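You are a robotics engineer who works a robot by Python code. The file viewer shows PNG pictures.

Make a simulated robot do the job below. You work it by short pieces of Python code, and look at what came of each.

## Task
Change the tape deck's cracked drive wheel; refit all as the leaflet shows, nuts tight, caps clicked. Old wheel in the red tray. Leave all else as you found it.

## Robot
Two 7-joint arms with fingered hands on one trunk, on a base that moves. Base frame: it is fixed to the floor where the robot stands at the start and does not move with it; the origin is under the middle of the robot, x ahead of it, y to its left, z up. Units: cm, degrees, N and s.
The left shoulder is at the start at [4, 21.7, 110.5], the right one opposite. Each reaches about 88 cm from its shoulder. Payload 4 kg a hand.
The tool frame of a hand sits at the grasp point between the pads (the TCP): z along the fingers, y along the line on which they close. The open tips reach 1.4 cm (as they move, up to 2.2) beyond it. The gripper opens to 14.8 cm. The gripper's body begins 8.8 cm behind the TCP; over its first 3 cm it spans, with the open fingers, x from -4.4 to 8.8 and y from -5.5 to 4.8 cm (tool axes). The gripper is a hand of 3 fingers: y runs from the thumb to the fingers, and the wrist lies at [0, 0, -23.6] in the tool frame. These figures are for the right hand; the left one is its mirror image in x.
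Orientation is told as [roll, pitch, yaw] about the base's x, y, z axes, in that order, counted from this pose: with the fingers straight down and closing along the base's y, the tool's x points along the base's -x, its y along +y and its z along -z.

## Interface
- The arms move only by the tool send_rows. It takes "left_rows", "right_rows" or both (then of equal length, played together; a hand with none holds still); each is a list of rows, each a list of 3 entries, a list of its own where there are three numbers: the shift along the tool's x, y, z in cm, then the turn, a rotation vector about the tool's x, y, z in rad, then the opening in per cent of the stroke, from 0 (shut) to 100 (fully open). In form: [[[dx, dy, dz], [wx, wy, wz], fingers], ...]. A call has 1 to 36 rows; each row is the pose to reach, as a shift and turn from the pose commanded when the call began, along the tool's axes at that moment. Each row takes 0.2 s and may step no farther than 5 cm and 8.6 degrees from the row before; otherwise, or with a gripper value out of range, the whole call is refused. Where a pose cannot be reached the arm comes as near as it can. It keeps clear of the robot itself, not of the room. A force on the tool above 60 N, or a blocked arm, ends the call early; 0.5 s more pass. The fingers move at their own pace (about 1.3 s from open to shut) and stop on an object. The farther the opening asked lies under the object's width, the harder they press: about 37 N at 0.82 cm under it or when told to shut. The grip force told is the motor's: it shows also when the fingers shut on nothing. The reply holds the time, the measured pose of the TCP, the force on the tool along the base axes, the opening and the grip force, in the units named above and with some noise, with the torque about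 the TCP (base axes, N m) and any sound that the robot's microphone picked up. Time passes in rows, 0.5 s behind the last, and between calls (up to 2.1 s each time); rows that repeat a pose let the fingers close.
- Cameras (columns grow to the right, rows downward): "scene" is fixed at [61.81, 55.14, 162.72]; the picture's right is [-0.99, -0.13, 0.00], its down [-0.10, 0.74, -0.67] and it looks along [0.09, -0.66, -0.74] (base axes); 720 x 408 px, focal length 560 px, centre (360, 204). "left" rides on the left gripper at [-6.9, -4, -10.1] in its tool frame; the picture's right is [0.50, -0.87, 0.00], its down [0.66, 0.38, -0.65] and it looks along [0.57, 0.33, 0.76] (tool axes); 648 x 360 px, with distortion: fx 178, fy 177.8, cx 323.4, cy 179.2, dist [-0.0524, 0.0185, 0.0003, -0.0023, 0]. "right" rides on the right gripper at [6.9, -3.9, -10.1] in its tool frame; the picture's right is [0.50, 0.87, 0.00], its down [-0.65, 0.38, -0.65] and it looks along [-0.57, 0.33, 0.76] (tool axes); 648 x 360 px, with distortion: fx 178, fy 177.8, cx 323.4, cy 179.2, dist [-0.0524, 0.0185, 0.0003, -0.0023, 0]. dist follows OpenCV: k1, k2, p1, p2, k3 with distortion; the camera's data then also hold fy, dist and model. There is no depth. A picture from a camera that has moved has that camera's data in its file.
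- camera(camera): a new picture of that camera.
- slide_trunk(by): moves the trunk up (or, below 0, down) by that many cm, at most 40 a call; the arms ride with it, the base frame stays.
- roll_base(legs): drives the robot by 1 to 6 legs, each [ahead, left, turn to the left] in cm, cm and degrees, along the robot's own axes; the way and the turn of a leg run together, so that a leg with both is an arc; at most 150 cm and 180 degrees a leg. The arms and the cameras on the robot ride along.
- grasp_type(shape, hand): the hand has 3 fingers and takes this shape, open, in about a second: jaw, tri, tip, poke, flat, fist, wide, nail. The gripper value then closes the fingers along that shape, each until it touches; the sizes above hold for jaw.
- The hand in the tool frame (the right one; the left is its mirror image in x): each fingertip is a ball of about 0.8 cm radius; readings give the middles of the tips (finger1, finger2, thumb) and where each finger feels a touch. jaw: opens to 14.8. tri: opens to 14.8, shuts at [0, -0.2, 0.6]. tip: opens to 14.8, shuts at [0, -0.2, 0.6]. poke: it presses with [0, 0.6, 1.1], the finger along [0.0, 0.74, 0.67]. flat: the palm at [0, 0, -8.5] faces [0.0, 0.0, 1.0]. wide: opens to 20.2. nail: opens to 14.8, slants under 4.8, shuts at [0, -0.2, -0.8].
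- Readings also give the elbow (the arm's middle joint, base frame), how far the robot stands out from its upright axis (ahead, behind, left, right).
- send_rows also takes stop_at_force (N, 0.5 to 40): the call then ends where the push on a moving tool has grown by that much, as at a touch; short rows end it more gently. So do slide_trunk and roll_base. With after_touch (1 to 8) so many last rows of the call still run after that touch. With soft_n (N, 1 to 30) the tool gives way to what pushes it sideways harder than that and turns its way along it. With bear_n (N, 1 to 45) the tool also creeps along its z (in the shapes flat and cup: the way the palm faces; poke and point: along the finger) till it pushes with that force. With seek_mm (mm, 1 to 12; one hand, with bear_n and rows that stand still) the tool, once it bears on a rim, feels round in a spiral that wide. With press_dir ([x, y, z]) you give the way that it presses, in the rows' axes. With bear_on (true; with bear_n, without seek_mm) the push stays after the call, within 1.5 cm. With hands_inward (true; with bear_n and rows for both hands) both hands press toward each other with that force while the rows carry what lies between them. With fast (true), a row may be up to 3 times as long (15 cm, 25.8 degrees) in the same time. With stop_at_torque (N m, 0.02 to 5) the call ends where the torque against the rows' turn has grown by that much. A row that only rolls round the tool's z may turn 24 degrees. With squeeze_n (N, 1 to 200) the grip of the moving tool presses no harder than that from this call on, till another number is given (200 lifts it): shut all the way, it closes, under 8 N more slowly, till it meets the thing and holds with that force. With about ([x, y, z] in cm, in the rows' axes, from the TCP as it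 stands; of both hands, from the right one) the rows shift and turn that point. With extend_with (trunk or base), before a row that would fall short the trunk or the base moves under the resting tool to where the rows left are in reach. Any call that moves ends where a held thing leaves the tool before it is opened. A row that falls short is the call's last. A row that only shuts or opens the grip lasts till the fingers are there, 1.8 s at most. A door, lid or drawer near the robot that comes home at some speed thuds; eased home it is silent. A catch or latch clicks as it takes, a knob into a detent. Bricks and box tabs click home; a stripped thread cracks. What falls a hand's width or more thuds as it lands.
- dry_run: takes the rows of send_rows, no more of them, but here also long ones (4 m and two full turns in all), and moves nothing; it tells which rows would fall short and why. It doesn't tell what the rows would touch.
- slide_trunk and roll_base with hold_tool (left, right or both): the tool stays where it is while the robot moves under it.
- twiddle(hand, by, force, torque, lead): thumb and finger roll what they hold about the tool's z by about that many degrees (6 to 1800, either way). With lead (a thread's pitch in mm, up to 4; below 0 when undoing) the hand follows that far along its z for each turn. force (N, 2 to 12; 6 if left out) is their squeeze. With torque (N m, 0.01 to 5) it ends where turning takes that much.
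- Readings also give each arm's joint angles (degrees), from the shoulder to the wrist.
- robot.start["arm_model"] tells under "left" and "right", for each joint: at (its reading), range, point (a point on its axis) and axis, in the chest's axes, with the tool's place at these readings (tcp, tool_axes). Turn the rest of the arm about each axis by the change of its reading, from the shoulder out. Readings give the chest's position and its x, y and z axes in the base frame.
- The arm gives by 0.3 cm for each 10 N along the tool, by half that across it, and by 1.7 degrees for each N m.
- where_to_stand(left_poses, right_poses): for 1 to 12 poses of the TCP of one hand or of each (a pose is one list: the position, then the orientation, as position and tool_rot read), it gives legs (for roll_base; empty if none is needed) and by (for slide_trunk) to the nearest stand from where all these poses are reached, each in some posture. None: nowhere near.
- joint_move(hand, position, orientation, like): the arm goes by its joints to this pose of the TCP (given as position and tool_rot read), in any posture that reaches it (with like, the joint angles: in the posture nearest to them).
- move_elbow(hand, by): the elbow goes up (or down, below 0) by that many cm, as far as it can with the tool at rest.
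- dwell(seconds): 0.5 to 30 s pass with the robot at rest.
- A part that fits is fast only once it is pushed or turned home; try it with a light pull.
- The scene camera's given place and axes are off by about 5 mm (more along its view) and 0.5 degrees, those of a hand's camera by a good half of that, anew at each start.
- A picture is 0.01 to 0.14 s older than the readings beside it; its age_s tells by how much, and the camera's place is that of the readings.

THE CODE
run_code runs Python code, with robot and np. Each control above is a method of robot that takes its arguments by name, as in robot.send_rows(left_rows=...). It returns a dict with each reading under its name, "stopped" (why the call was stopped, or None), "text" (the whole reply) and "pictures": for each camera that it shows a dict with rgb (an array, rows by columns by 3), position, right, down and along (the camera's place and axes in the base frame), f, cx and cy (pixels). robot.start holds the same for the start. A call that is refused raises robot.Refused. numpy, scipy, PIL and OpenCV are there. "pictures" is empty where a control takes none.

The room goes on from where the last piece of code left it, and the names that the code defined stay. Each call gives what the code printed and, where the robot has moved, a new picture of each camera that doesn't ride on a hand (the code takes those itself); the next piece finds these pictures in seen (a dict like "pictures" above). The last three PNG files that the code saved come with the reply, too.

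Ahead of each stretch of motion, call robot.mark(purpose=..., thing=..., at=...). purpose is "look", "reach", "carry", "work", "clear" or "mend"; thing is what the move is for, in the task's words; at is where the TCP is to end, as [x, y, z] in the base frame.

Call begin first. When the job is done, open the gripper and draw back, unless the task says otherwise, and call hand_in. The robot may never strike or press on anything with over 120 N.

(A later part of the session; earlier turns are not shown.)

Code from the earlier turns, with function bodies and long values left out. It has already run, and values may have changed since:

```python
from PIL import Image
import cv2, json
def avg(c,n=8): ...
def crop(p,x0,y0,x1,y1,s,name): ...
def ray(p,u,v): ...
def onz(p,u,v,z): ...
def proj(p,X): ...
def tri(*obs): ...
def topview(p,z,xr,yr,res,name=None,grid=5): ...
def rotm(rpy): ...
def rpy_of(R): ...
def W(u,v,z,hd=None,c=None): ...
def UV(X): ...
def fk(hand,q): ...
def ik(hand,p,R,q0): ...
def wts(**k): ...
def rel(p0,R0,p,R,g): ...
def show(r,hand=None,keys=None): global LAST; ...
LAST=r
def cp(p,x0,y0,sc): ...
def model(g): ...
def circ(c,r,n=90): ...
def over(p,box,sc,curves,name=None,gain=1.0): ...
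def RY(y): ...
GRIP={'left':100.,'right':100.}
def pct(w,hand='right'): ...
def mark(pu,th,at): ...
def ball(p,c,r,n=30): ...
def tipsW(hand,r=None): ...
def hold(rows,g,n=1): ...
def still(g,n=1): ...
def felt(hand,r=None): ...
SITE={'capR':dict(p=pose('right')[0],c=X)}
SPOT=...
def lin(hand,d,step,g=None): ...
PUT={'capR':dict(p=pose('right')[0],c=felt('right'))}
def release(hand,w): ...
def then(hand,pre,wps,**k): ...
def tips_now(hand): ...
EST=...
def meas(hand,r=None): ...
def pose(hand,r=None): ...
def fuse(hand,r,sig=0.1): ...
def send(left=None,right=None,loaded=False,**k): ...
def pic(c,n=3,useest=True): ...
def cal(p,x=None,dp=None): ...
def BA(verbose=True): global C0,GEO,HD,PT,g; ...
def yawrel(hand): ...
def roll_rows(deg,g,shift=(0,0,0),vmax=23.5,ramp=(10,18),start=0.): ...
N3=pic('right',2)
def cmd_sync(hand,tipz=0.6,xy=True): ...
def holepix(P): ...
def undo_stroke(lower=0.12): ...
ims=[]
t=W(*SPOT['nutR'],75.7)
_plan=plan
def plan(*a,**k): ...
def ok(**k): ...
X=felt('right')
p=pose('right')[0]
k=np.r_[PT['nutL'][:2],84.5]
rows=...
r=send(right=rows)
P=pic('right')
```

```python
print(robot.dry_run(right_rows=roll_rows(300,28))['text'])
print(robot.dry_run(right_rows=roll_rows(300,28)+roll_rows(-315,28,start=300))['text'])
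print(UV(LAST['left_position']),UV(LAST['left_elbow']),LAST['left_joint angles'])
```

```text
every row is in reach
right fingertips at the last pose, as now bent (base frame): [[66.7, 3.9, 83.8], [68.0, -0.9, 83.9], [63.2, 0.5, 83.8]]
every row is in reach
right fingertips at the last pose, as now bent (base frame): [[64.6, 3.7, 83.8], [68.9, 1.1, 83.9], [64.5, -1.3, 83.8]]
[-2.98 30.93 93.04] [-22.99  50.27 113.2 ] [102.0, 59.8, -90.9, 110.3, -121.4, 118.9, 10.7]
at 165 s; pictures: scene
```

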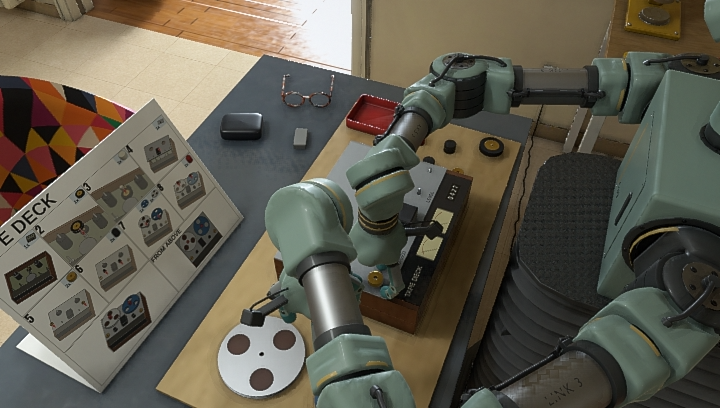

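```python
k=np.r_[W(-4.99,14.55,0)[:2],84.56]
mark('work','left nut',k+[0,0,1.2])
lr=plan('left',[dict(p=W(-3,35.5,93.5))])
rr=plan('right',[dict(p=k,R=RY(0))]); rr=rr+[rr[-1]]*(len(lr)-len(rr)-1); rr=hold(rr,0)
r=send(left=lr,right=rr,squeeze_n=18,loaded=True); felt('right'); SITE['nutL']=dict(p=pose('right')[0])
P=pic('right',2); ims=[over(P,(260,100,390,220),6,[],gain=1.2)]; print(holepix(P)); z0=pose('right')[0][2]
r=send(right=roll_rows(300,0,ramp=(4,10,18)),bear_n=2.5,press_dir=[0,0,-1],loaded=True); print(cmd_sync('right',xy=False),r['right_joint angles'])
P=pic('right',2); ims+=[over(P,(260,100,390,220),6,[],gain=1.2)]; print(holepix(P))
Image.fromarray(np.hstack(ims)).save('a.png')
```

```text
t=166.2 | left pos [73.56, 20.69, 93.5] uv [-2.94 35.45 93.5 ] rot [-0.1, 0.4, 74.5] F [-0.6, -0.5, 0.2] M [0.03, -0.01, -0.01] w 7.49 gf 0.0 | right pos [66.08, 1.34, 84.46] uv [-4.97 14.8  84.46] rot [-0.4, -0.1, -15.5] F [-0.3, 1.6, 1.8] M [0.04, 0.06, -0.01] w 2.82 gf 0.0 | right_touch: [[1.59, 1.06, 1.26], None, None] | left joints allow a turn about the tool's z of: [180.0, -200.0] | right joints allow a turn about the tool's z of: [50.0, -320.0]
   est left [73.52 20.75 93.5 ] [-2.99 35.5  93.5 ] rot [-0.1  0.3 74.6] resid [ 0.04 -0.07  0.  ]
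   est right [66.    1.11 84.56] [-4.99 14.56 84.56] rot [  0.     0.   -15.53] resid [ 0.09  0.24 -0.1 ]
tips [[1.88, 1.12, 0.55], [-1.91, 1.09, 0.59], [-0.02, -2.23, 0.51]] centre(tool) [-0.01 -0.02] dia 2.81 world [66.08  1.31 83.91] uv [-4.96 14.77 83.91]
(np.int64(321), np.int64(167))
t=170.4 | right pos [65.82, 0.91, 84.7] uv [-5.1  14.32 84.7 ] rot [-0.3, -0.3, -75.7] F [-2.7, -4.6, -3.2] M [0.01, 0.01, -0.03] w 2.31 gf 18.1 | right_touch: [[1.28, 0.77, 0.5], [-0.95, 0.51, 0.52], [0.12, -1.21, 0.53]] | right joints allow a turn about the tool's z of: [350.0, -20.0]
   est right [65.99  1.1  84.7 ] [-4.99 14.55 84.7 ] rot [  0.     0.   -75.53] resid [-0.18 -0.2   0.14]
[65.99375967  1.0865171  84.68666667] [103.6, -12.6, -108.4, 80.0, -97.4, 85.7, -146.9]
(np.int64(324), np.int64(167))
at 170 s; pictures: scene, a.png
```

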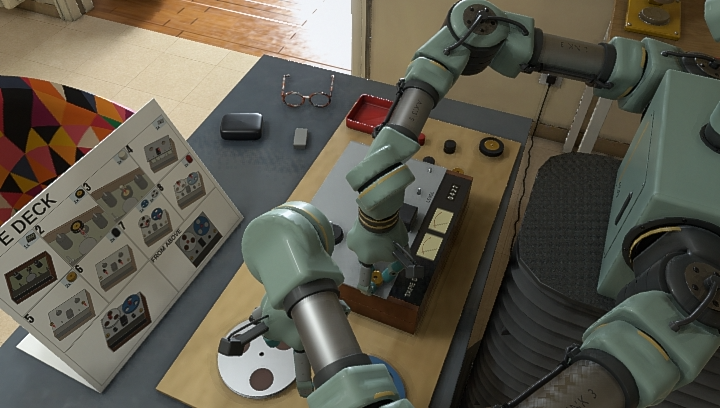

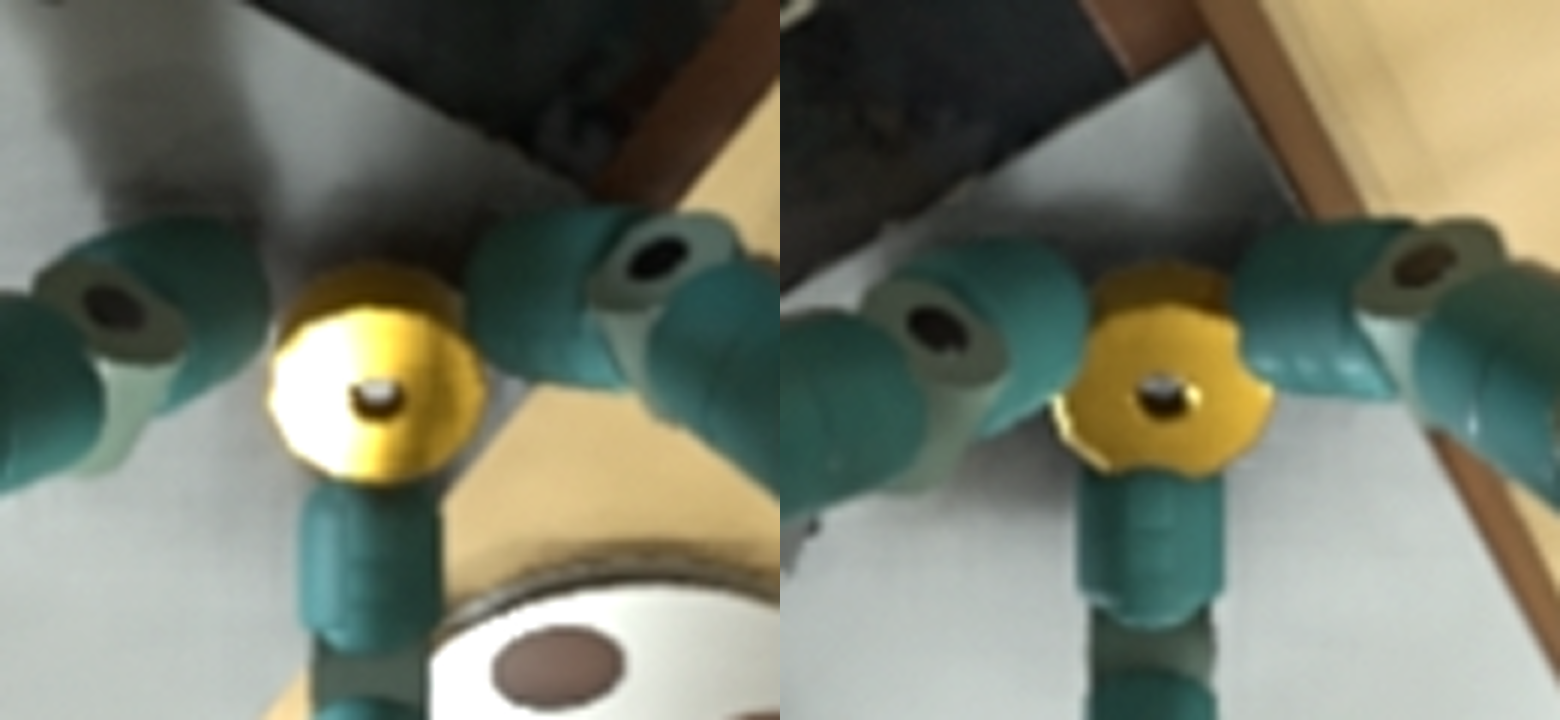

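```python
def undo_stroke(zgrip):
    lower=pose('right')[0][2]-zgrip
    rows=[[[0,0,0],[0,0,0],28.]]+roll_rows(-315,28)
    rows+=[[[0,0,lower],rows[-1][1],28.],[[0,0,lower],rows[-1][1],0.]]
    r=send(right=rows,squeeze_n=15,loaded=True); z0=pose('right')[0][2]; P0=pic('right',2)
    r=send(right=roll_rows(315,0),bear_n=3,press_dir=[0,0,-1],loaded=True)
    z1=cmd_sync('right',xy=False)[2]; P=pic('right',2)
    print('   rise',round(z1-z0,2),'z',round(z1,2),'hole',holepix(P0),holepix(P)); return z1-z0,P0,P
ims=[]
for zg in [84.5,84.52]:
    d,P0,P=undo_stroke(zg); ims.append(np.vstack([over(P0,(270,120,380,210),6,[],gain=1.2),over(P,(270,120,380,210),6,[],gain=1.2)]))
    if d>0.5: break
Image.fromarray(np.hstack(ims)).save('a.png')
```

```text
t=178.5 | right pos [66.01, 1.13, 84.5] uv [-4.98 14.58 84.5 ] rot [0.0, 0.3, -30.3] F [1.4, 2.2, -0.3] M [0.05, -0.03, 0.02] w 2.43 gf 15.8 | right_touch: [[1.18, 0.72, 0.61], [-1.01, 0.73, 0.5], [0.25, -1.35, 0.47]] | right joints allow a turn about the tool's z of: [30.0, -340.0]
   est right [65.99  1.11 84.5 ] [-4.99 14.55 84.5 ] rot [  0.     0.   -30.53] resid [0.02 0.03 0.  ]
t=182.7 | right pos [65.93, 1.14, 84.75] uv [-5.06 14.57 84.75] rot [-0.2, -0.1, -75.6] F [-2.1, -0.1, -5.3] M [0.0, 0.02, -0.05] w 2.36 gf 15.1 | right_touch: [[1.35, 0.68, 0.56], [-0.9, 0.73, 0.52], [0.19, -1.31, 0.53]] | right joints allow a turn about the tool's z of: [350.0, -20.0]
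   est right [65.99  1.11 84.75] [-5.   14.55 84.75] rot [  0.     0.   -75.53] resid [-0.06  0.03  0.25]
   rise 0.32 z 84.82 hole (np.int64(323), np.int64(167)) (np.int64(323), np.int64(166))
t=189.2 | right pos [66.06, 1.01, 84.6] uv [-4.9  14.48 84.6 ] rot [-0.1, 0.2, -30.5] F [0.2, -2.1, 0.4] M [-0.05, -0.01, 0.03] w 1.94 gf 10.5 | right_touch: [[1.19, 0.84, 0.64], [-0.95, 0.72, 0.57], [0.21, -1.27, 0.63]] | right joints allow a turn about the tool's z of: [10.0, -340.0]
   est right [65.99  1.1  84.52] [-4.99 14.55 84.52] rot [  0.     0.   -30.53] resid [ 0.07 -0.1   0.08]
t=193.3 | right pos [65.95, 0.97, 84.68] uv [-5.   14.41 84.68] rot [-0.1, 0.2, -75.5] F [-1.8, -2.9, -2.8] M [-0.01, 0.07, -0.03] w 1.87 gf 15.1 | right_touch: [[1.38, 0.68, 0.56], [-0.88, 0.65, 0.52], [0.21, -1.17, 0.57]] | right joints allow a turn about the tool's z of: [350.0, -20.0]
   est right [65.99  1.1  84.68] [-4.99 14.54 84.68] rot [  0.     0.   -75.53] resid [-0.04 -0.13  0.16]
   rise 0.3 z 84.82 hole (np.int64(324), np.int64(166)) (np.int64(324), np.int64(167))
at 193 s; pictures: scene, a.png
```

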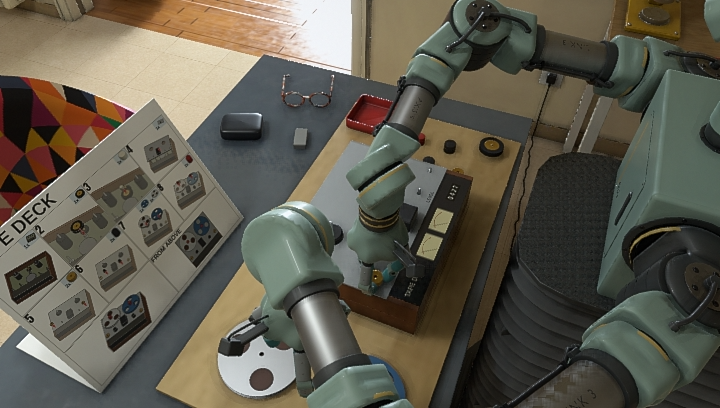

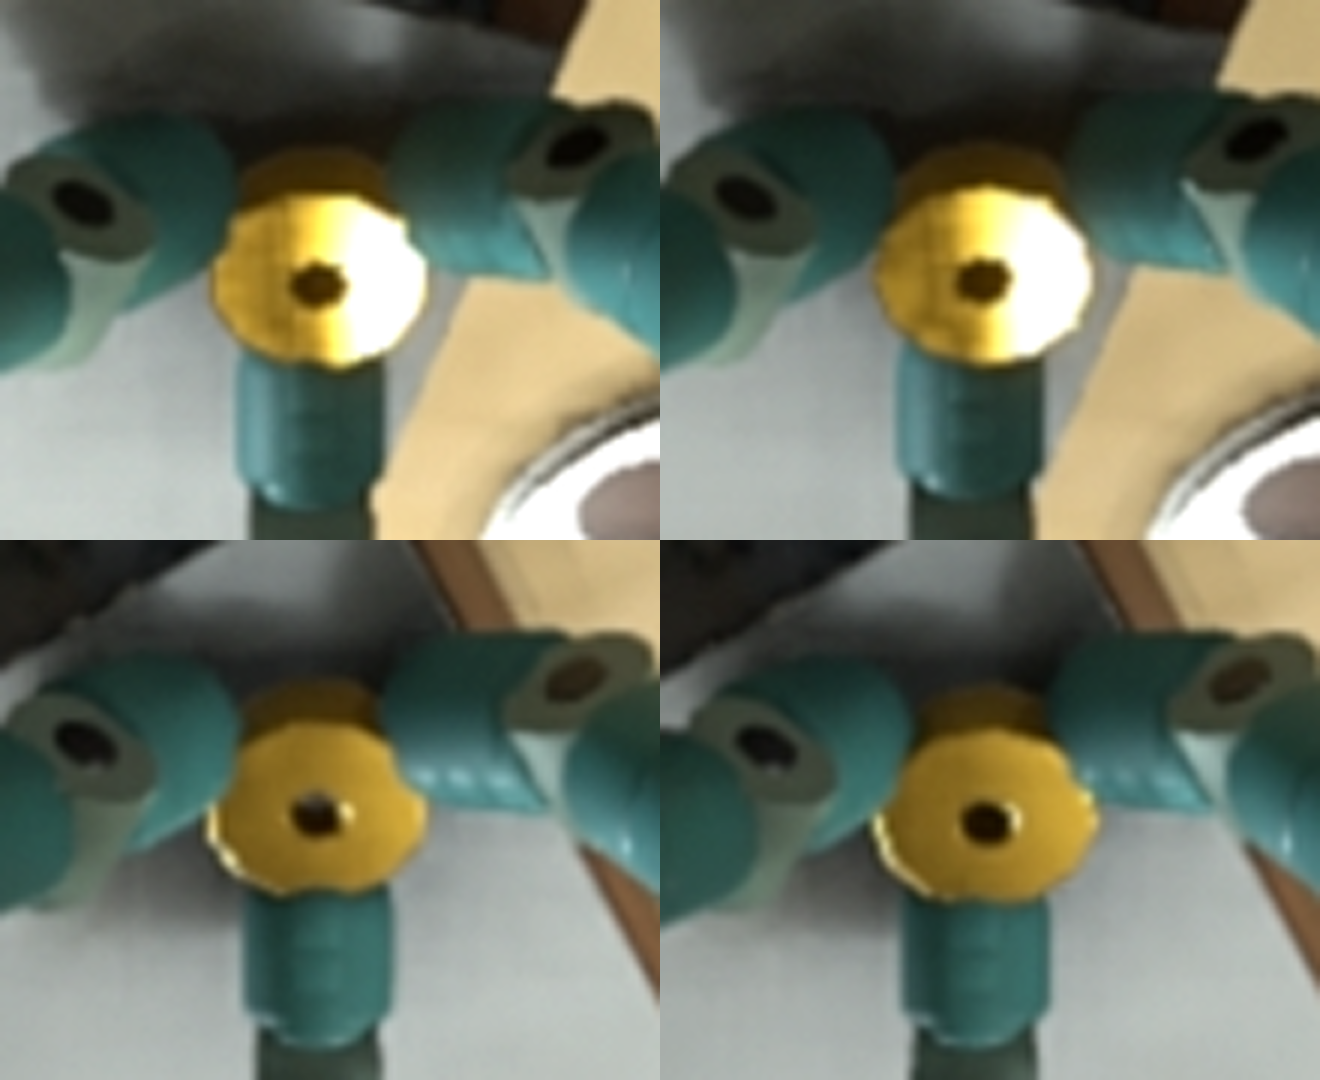

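```python
d,P0,P=undo_stroke(84.52); Image.fromarray(np.hstack([over(P0,(270,120,380,210),6,[],gain=1.2),over(P,(270,120,380,210),6,[],gain=1.2)])).save('a.png'); felt('right');
```

```text
t=199.8 | right pos [66.15, 1.17, 84.51] uv [-4.86 14.66 84.51] rot [-0.1, 0.3, -30.6] F [-1.8, -0.8, 3.4] M [-0.02, -0.01, -0.02] w 2.13 gf 0.0 | right_touch: [[1.4, 0.93, 1.02], None, [0.03, -1.6, 1.05]] | right joints allow a turn about the tool's z of: [10.0, -340.0]
   est right [66.    1.1  84.52] [-4.99 14.55 84.52] rot [  0.     0.   -30.53] resid [ 0.16  0.07 -0.01]
t=203.9 | right pos [66.1, 1.1, 84.92] uv [-4.89 14.58 84.92] rot [-0.1, -0.3, -75.5] F [-2.4, -1.7, -0.3] M [-0.04, 0.02, 0.04] w 1.91 gf 15.2 | right_touch: [[1.43, 0.69, 0.54], [-0.8, 0.68, 0.59], [0.18, -1.23, 0.62]] | right joints allow a turn about the tool's z of: [320.0, -20.0]
   est right [66.    1.1  84.92] [-4.98 14.55 84.92] rot [  0.     0.   -75.53] resid [ 0.1 -0.   0.4]
   rise 0.38 z 84.9 hole (np.int64(324), np.int64(168)) (np.int64(325), np.int64(167))
tips [[1.86, 0.84, 0.6], [-1.33, 0.91, 0.51], [-0.01, -1.62, 0.58]] centre(tool) [0.25 0.12] dia 1.93 world [66.16  1.37 84.36] uv [-4.9  14.85 84.36]
at 204 s; pictures: scene, a.png
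```

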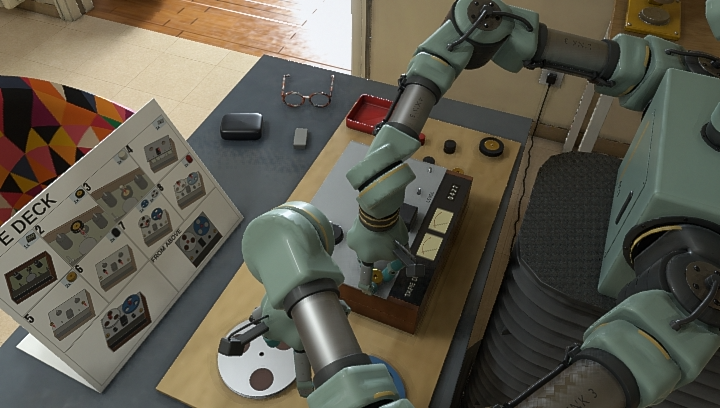

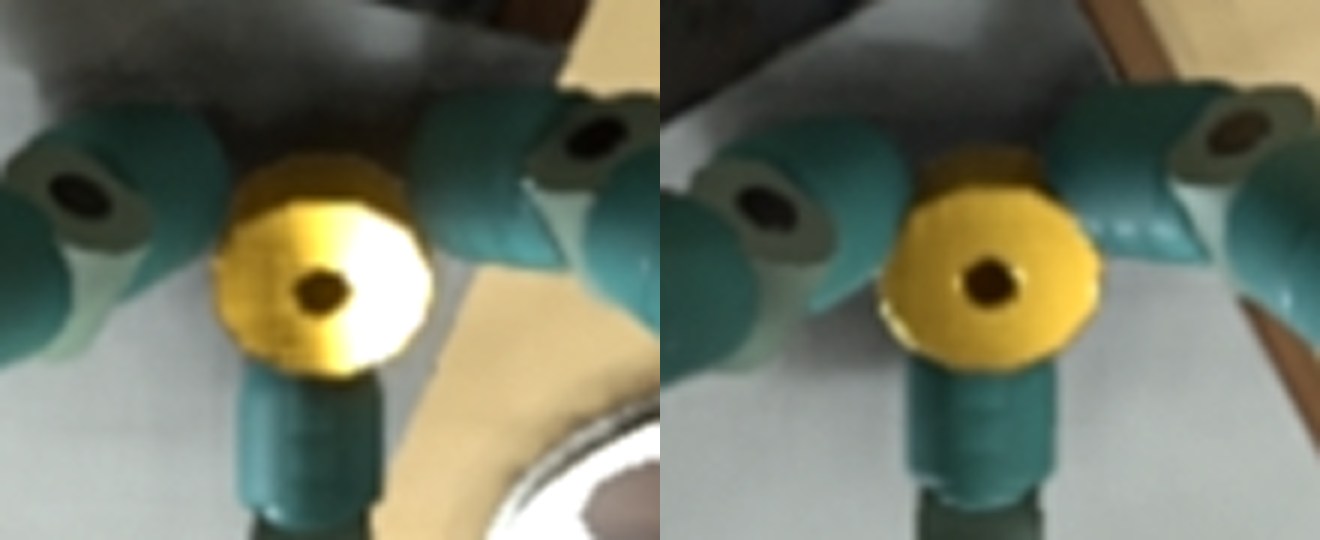

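```python
mark('carry','left nut',pose('right')[0]+[0,0,2])
rows=[rel(*pose('right'),pose('right')[0]+[0,0,z],pose('right')[1],0) for z in (.12,.25,.45,.75,1.1,1.5,2.0)]
r=send(right=rows,stop_at_force=5,loaded=True); print(cmd_sync('right',xy=False)); P=pic('right',2); print(holepix(P)); over(P,(250,100,400,220),6,[],'a.png',1.2); felt('right');
```

```text
t=205.9 | right pos [66.05, 0.99, 86.98] uv [-4.9  14.46 86.98] rot [0.1, -0.2, -75.7] F [-0.7, -0.4, 0.6] M [0.02, 0.0, -0.01] w 1.84 gf 14.5 | right_touch: [[1.25, 0.78, 0.64], [-0.94, 0.73, 0.48], [0.08, -1.09, 0.63]] | right joints allow a turn about the tool's z of: [320.0, -20.0]
   est right [66.   1.1 86.9] [-4.98 14.55 86.9 ] rot [  0.     0.   -75.53] resid [ 0.05 -0.11  0.08]
[66.10198324  1.13465044 86.9       ]
(np.int64(326), np.int64(168))
tips [[1.81, 0.95, 0.66], [-1.44, 0.86, 0.46], [-0.01, -1.62, 0.58]] centre(tool) [0.21 0.16] dia 1.98 world [66.15  1.23 86.41] uv [-4.87 14.71 86.41]
at 206 s; pictures: scene, a.png
```

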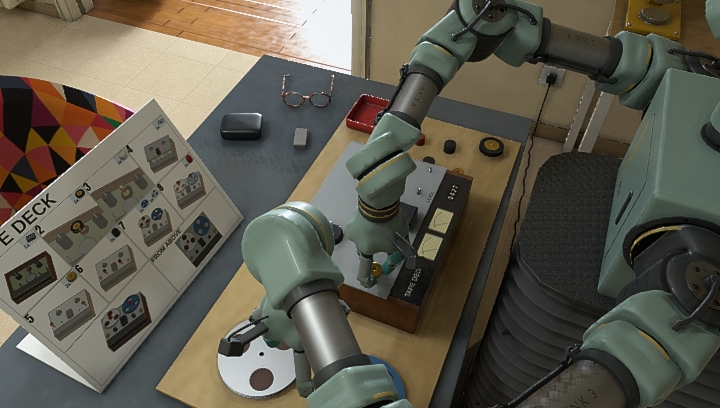

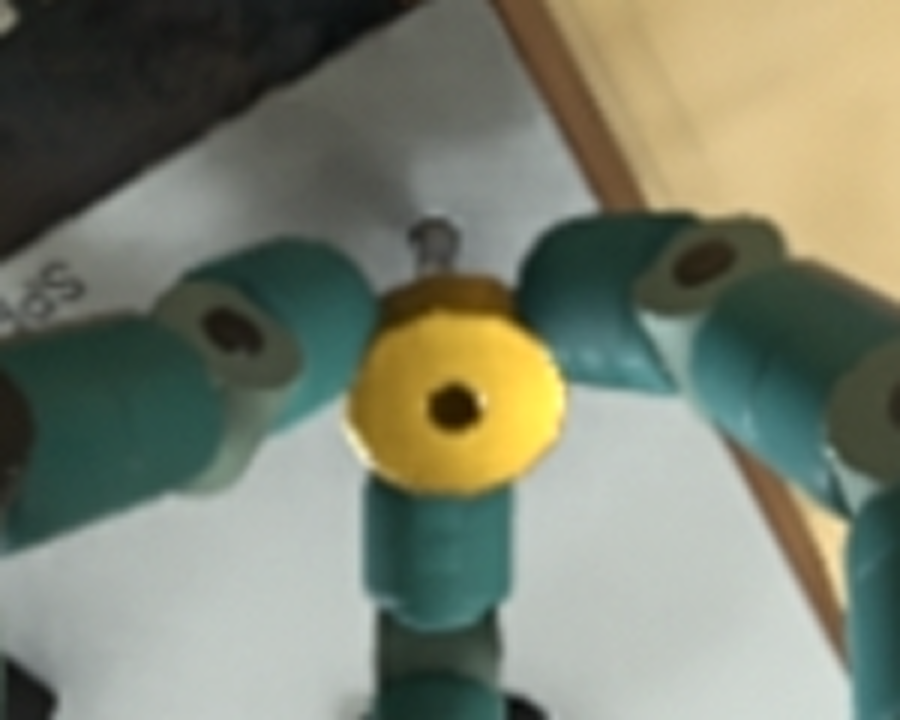

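```python
p=pose('right')[0]; t=W(*SPOT['nutL'],75.75)
mark('carry','left nut',t)
rr=plan('right',[dict(p=np.r_[p[:2],90.3],R=RY(290),b=3),dict(p=W(*SPOT['nutL'],89.5),R=RY(175),b=5),dict(p=W(*SPOT['nutL'],80),R=RY(125),b=0),dict(p=t+[0,0,.55],R=RY(120),b=0),dict(p=t,v=0.3)],vend=0.2,vc=4.6)
hb=W(-3.1,0,89.5)
lr=plan('left',[dict(p=hb+[0,0,3.5],R=RY(90),g=pct(7.9,'left'),b=3),dict(p=hb)],vmax=4)
lr=still(GRIP['left'],len(rr)-len(lr))+lr
print(len(rr)); ok(left=lr,right=rr)
r=send(left=lr,right=rr); X=felt('right')
P=pic('right',2); over(P,(150,20,520,300),3,[],'a.png',1.3); print(holepix(P))
LP0=pic('left'); over(LP0,(60,0,600,330),2.9,[PT[k][None] for k in PT],'b.png',1.2);
```

```text
28
t=213.0 | left pos [63.89, -13.33, 89.47] uv [-3.150e+00  8.000e-02  8.947e+01] rot [0.0, 0.0, 74.5] F [0.0, -1.0, 0.2] M [-0.04, 0.01, 0.03] w 7.79 gf 0.0 | right pos [44.98, -33.48, 75.76] uv [-15.97 -24.4   75.76] rot [0.2, -0.3, 104.4] F [-0.1, 0.9, 0.3] M [-0.01, -0.01, 0.0] w 1.84 gf 14.5 | right_touch: [[1.38, 0.74, 0.56], [-0.9, 0.83, 0.51], [0.16, -1.06, 0.62]] | left joints allow a turn about the tool's z of: [230.0, -150.0] | right joints allow a turn about the tool's z of: [180.0, -220.0]
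   est left [ 63.91 -13.38  89.49] [-3.120e+00  3.000e-02  8.949e+01] rot [ 0.    0.   74.47] resid [-0.03  0.09 -0.03]
   est right [ 44.94 -33.54  75.75] [-15.99 -24.47  75.75] rot [ 5.0000e-02 -8.0000e-02  1.0445e+02] resid [0.05 0.09 0.01]
tips [[1.67, 0.97, 0.66], [-1.44, 0.86, 0.46], [-0.01, -1.62, 0.58]] centre(tool) [0.14 0.12] dia 1.89 world [ 44.9  -33.65  75.19] uv [-16.01 -24.58  75.19]
(np.int64(315), np.int64(178))
at 213 s; pictures: scene, a.png, b.png
```

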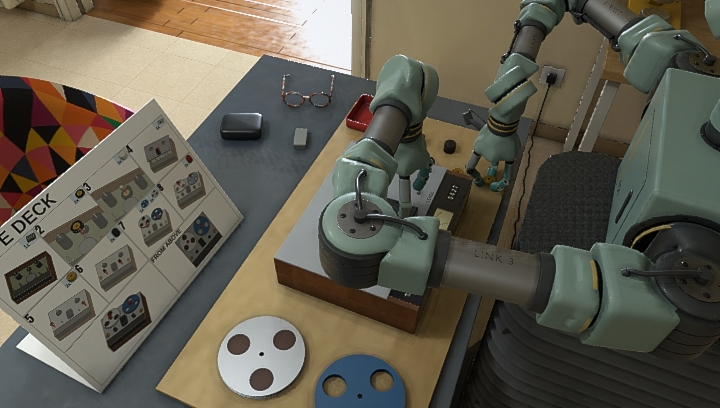

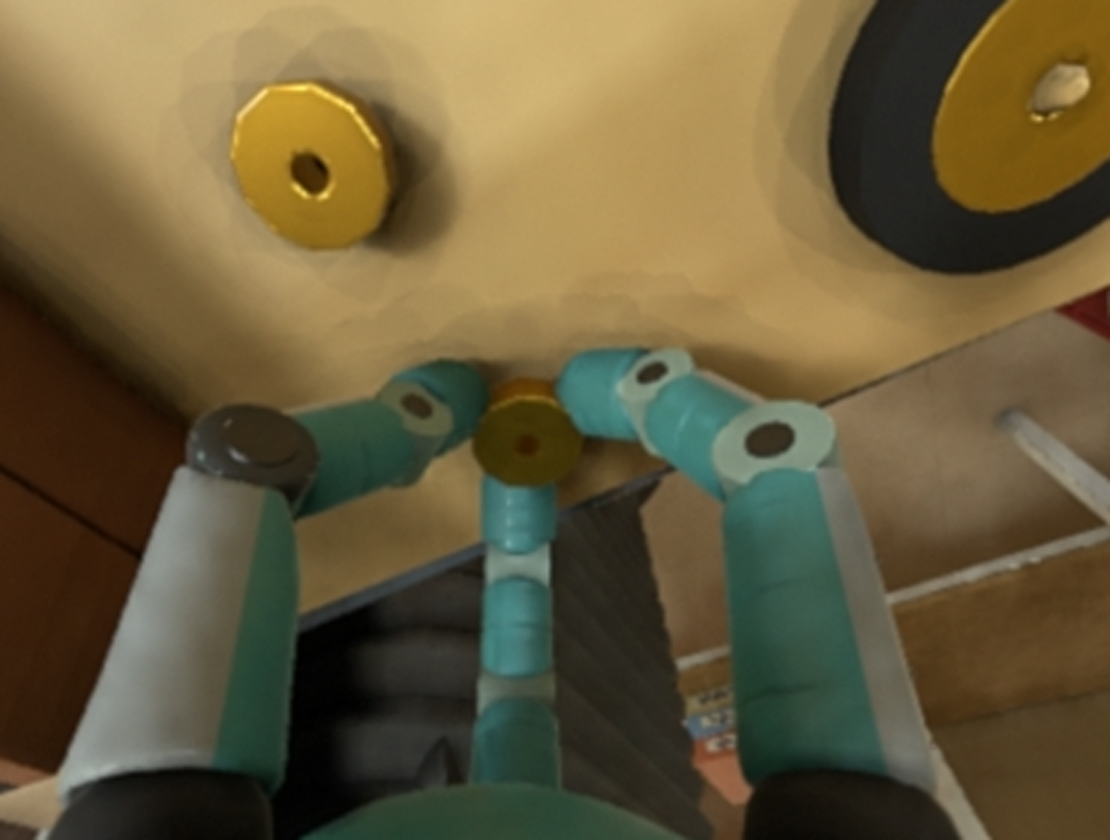

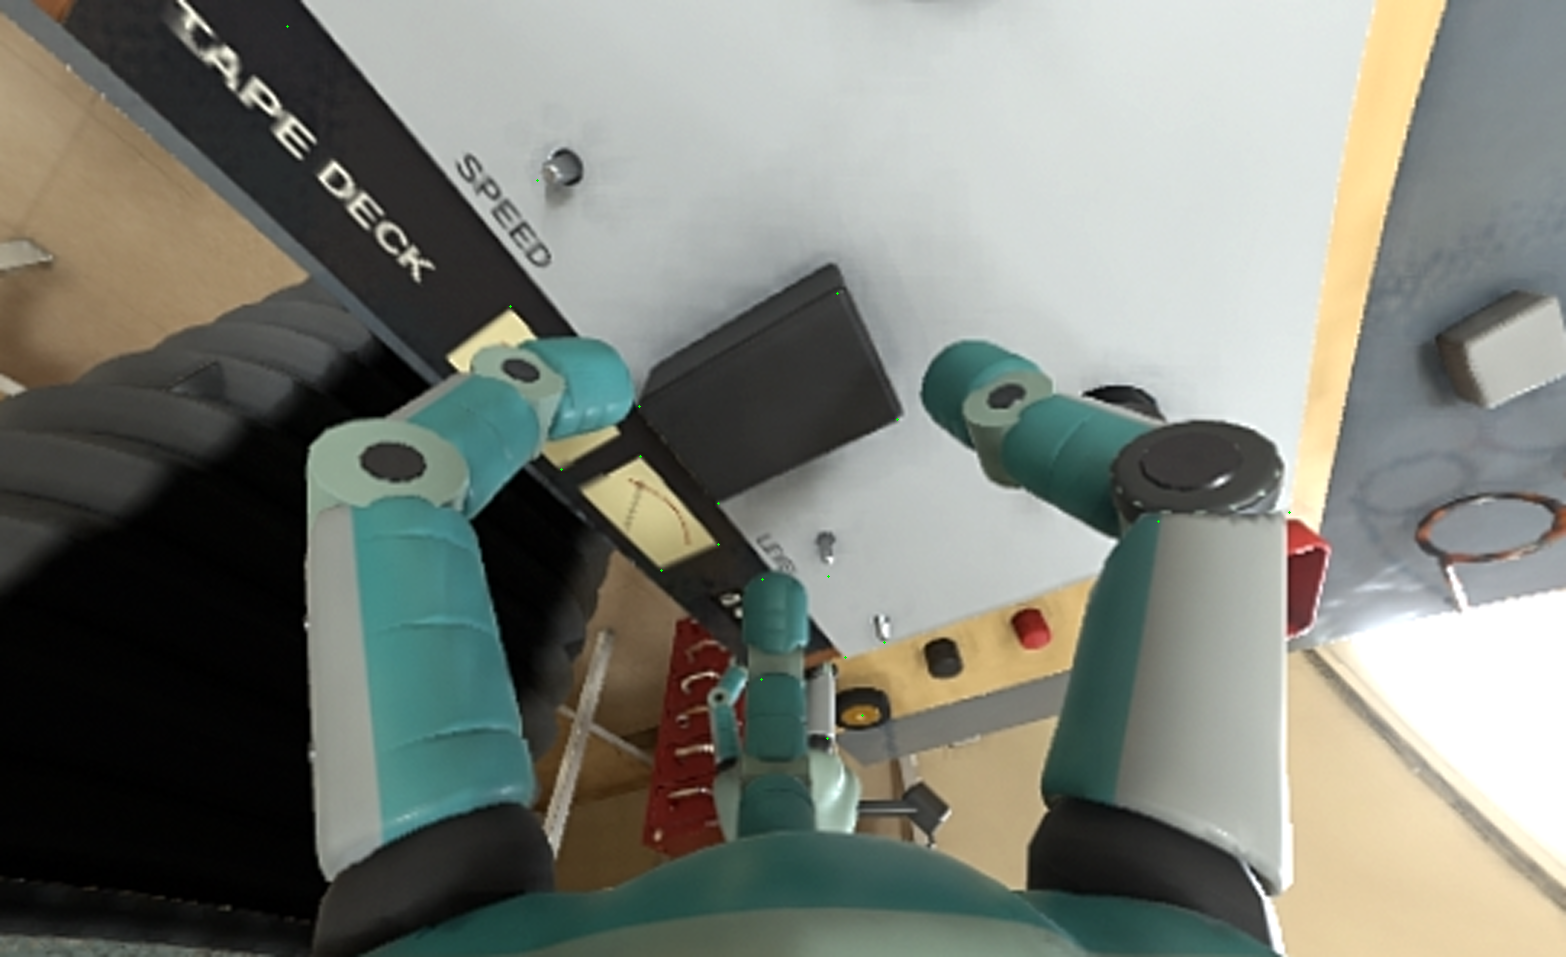

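```python
PUT['nutL']=dict(p=pose('right')[0],c=X,R=pose('right')[1])
p=pose('right')[0]
mark('clear','left nut',W(-8,-31,89))
r=send(right=release('right',4.1))
rr=plan('right',[dict(p=p+[0,0,6],R=RY(110)),dict(p=W(-8,-31,89),R=RY(30))])
hb=W(-3.1,0,84.95)
mark('reach','top plate',hb)
lr=plan('left',[dict(p=hb,R=RY(90),v=1.0)]); lr=still(GRIP['left'],len(rr)-len(lr))+lr
ok(left=lr,right=rr); r=send(left=lr,right=rr)
LP1=pic('left')
r=send(left=still(0),squeeze_n=40,loaded=True); felt('left')
LP2=pic('left'); RP0=pic('right')
over(LP2,(60,0,600,330),2.9,[PT[k][None] for k in PT],'a.png',1.2); over(RP0,(60,0,600,330),2.9,[],'b.png',1.2);
```

```text
t=214.4 | right pos [44.97, -33.48, 75.77] uv [-15.98 -24.4   75.77] rot [0.2, -0.3, 104.4] F [0.4, 0.4, 0.6] M [0.0, 0.0, 0.02] w 4.09 gf 0.1 | left_mean force: [-0.06, -0.08, 0.26] | right_mean force: [-0.09, 0.46, 0.13] | right joints allow a turn about the tool's z of: [180.0, -220.0]
   est right [ 44.95 -33.53  75.76] [-15.99 -24.45  75.76] rot [ 9.0000e-02 -1.3000e-01  1.0444e+02] resid [0.03 0.06 0.02]
t=217.7 | left pos [63.94, -13.5, 84.88] uv [-3.060e+00 -7.000e-02  8.488e+01] rot [0.0, -0.1, 74.5] F [0.3, -0.2, -0.6] M [0.01, 0.03, 0.0] w 7.79 gf 0.2 | right pos [50.95, -41.98, 89.01] uv [ -7.94 -30.99  89.01] rot [-0.1, 0.2, 14.6] F [0.5, 0.1, 0.4] M [0.05, 0.01, -0.02] w 4.03 gf 0.1 | left joints allow a turn about the tool's z of: [230.0, -140.0] | right joints allow a turn about the tool's z of: [90.0, -260.0]
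   est left [ 63.92 -13.45  84.93] [-3.090e+00 -2.000e-02  8.493e+01] rot [ 0.000e+00 -2.000e-02  7.447e+01] resid [ 0.02 -0.08 -0.07]
   est right [ 50.91 -41.98  89.  ] [ -7.99 -31.    89.  ] rot [-0.03  0.05 14.5 ] resid [ 0.06 -0.    0.01]
t=219.5 | left pos [64.04, -13.38, 84.79] uv [-2.990e+00  7.000e-02  8.479e+01] rot [0.0, 0.0, 74.5] F [3.1, -1.4, 0.0] M [0.03, 0.05, -0.05] w 5.43 gf 37.2 | left_mean force: [0.51, -0.3, 0.0] | left_touch: [[-2.43, 1.4, 0.56], [2.23, 1.29, 0.54], [-0.03, -3.18, 0.45]] | right_mean force: [0.09, 0.04, -0.1] | left joints allow a turn about the tool's z of: [230.0, -140.0]
   est left [ 63.93 -13.44  84.92] [-3.080e+00 -2.000e-02  8.492e+01] rot [ 0.000e+00 -2.000e-02  7.447e+01] resid [ 0.12  0.07 -0.14]
tips [[-2.78, 1.45, 0.53], [2.66, 1.24, 0.53], [0.02, -3.62, 0.57]] centre(tool) [-0.13 -0.39] dia 4.86 world [ 64.45 -13.36  84.25] uv [-2.6   0.2  84.25]
at 220 s; pictures: scene, a.png, b.png
```

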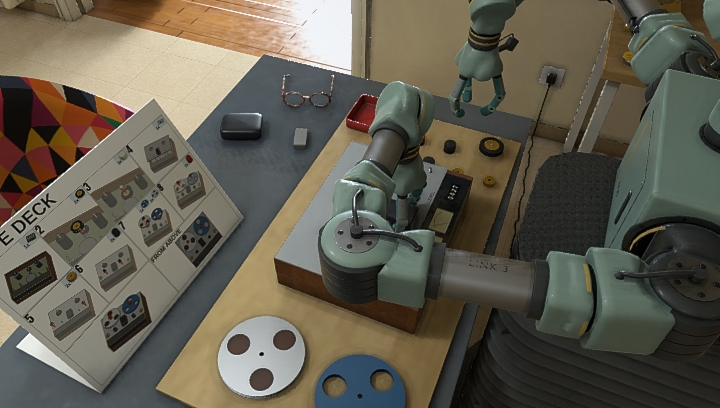

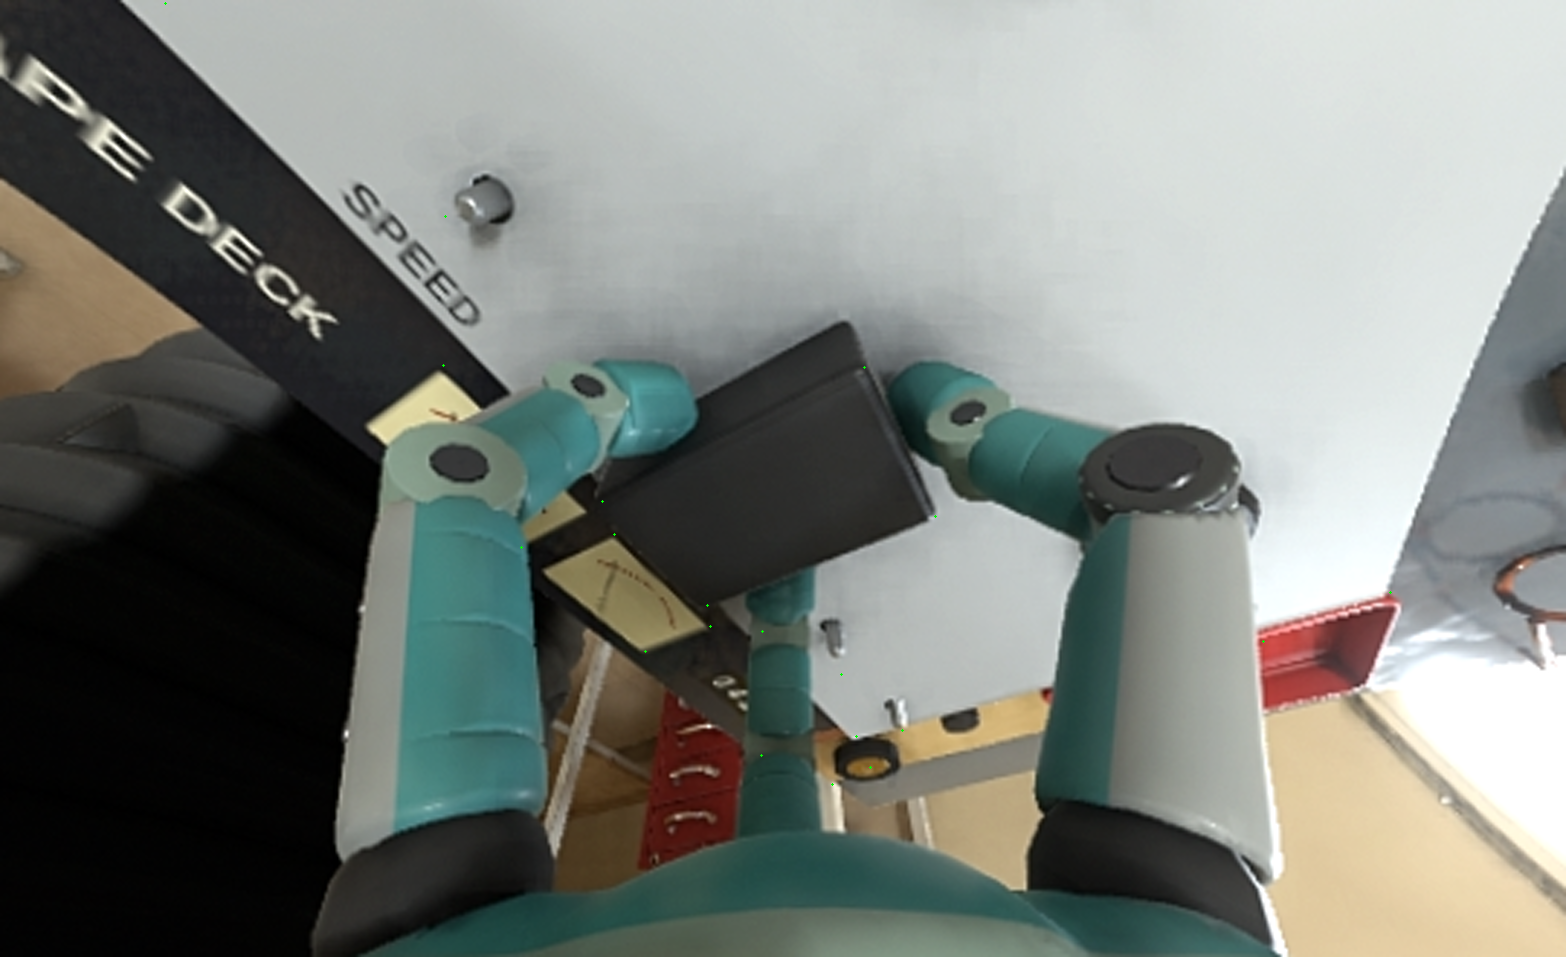

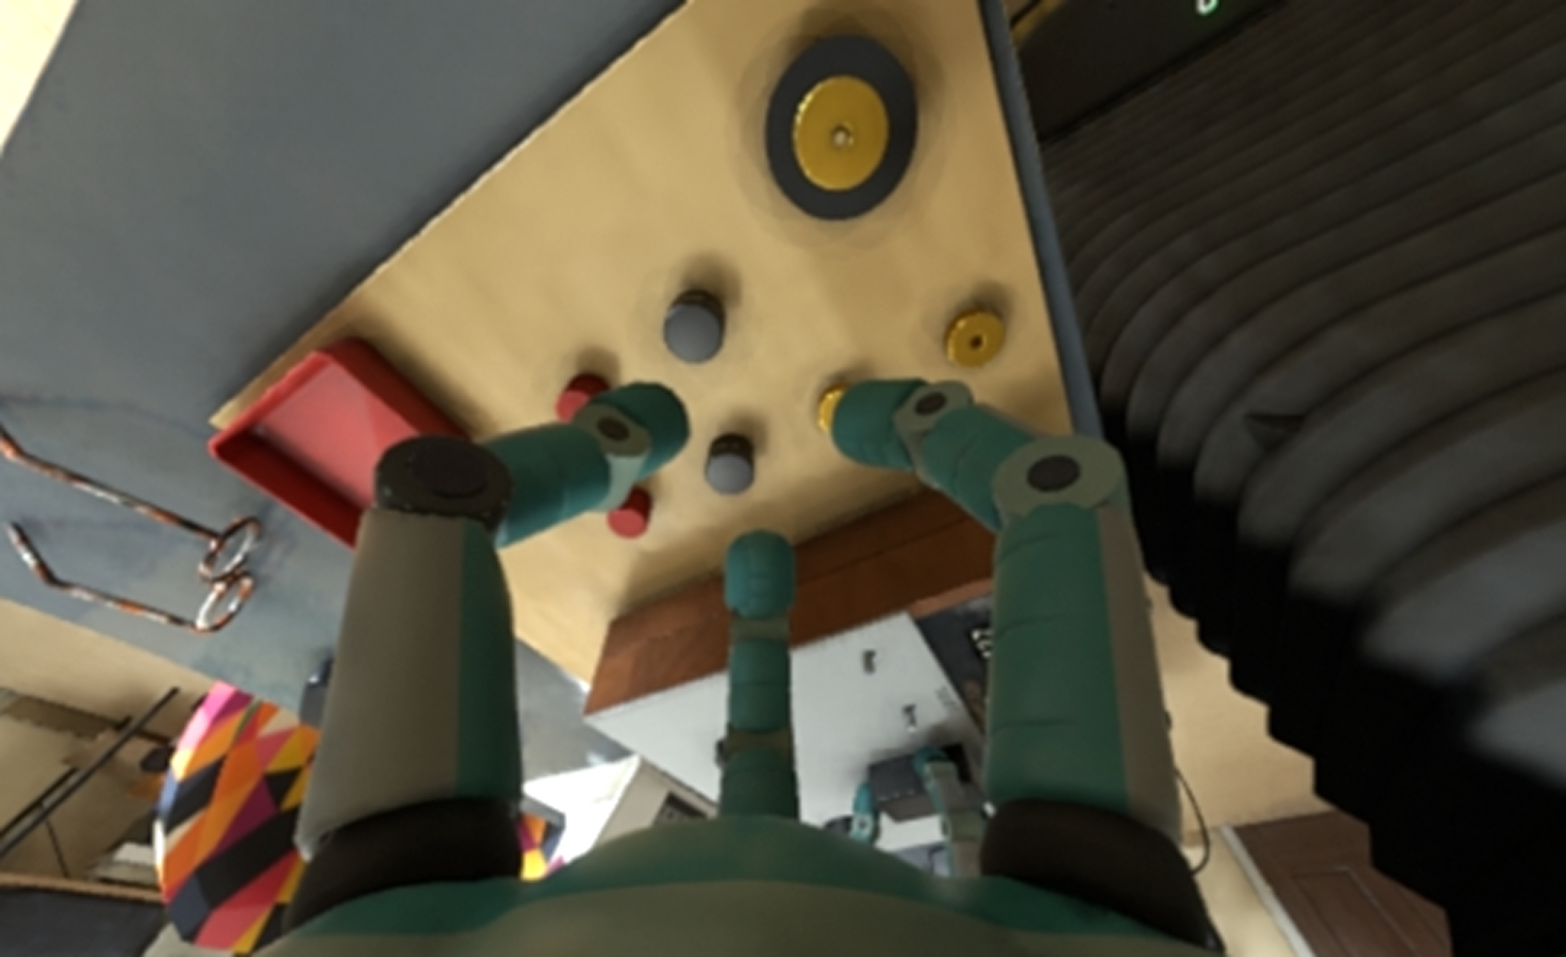

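```python
SITE['plate']=dict(p=pose('left')[0],R=pose('left')[1],m=meas('left')[0])
p=pose('left')[0]
mark('carry','top plate',p+[0,0,7])
rows=[rel(*pose('left'),p+[0,0,z],pose('left')[1],0) for z in list(np.cumsum([.15,.25,.3,.35,.4,.45]+[.5]*10))]
r=send(left=rows,stop_at_force=16); felt('left')
LP3=pic('left'); RP1=pic('right')
over(LP3,(60,0,600,330),2.9,[PT[k][None] for k in PT],'a.png',1.2); over(RP1,(230,170,430,310),7,[],'b.png',1.2);
```

```text
t=223.3 | left pos [63.93, -13.42, 91.89] uv [-3.09  0.   91.89] rot [0.3, 0.0, 74.5] F [-0.3, -0.5, -5.9] M [0.07, 0.18, -0.02] w 5.39 gf 36.6 | left_touch: [[-2.45, 1.51, 0.53], [2.17, 1.46, 0.42], [0.02, -2.95, 0.36]] | left joints allow a turn about the tool's z of: [220.0, -150.0]
   est left [ 63.93 -13.44  91.83] [-3.080e+00 -2.000e-02  9.183e+01] rot [ 0.000e+00 -2.000e-02  7.447e+01] resid [0.   0.02 0.07]
tips [[-2.86, 1.56, 0.47], [2.64, 1.45, 0.49], [0.03, -3.43, 0.32]] centre(tool) [-0.14 -0.2 ] dia 4.87 world [ 64.16 -13.33  91.46] uv [-2.89  0.15 91.46]
at 223 s; pictures: scene, a.png, b.png
```

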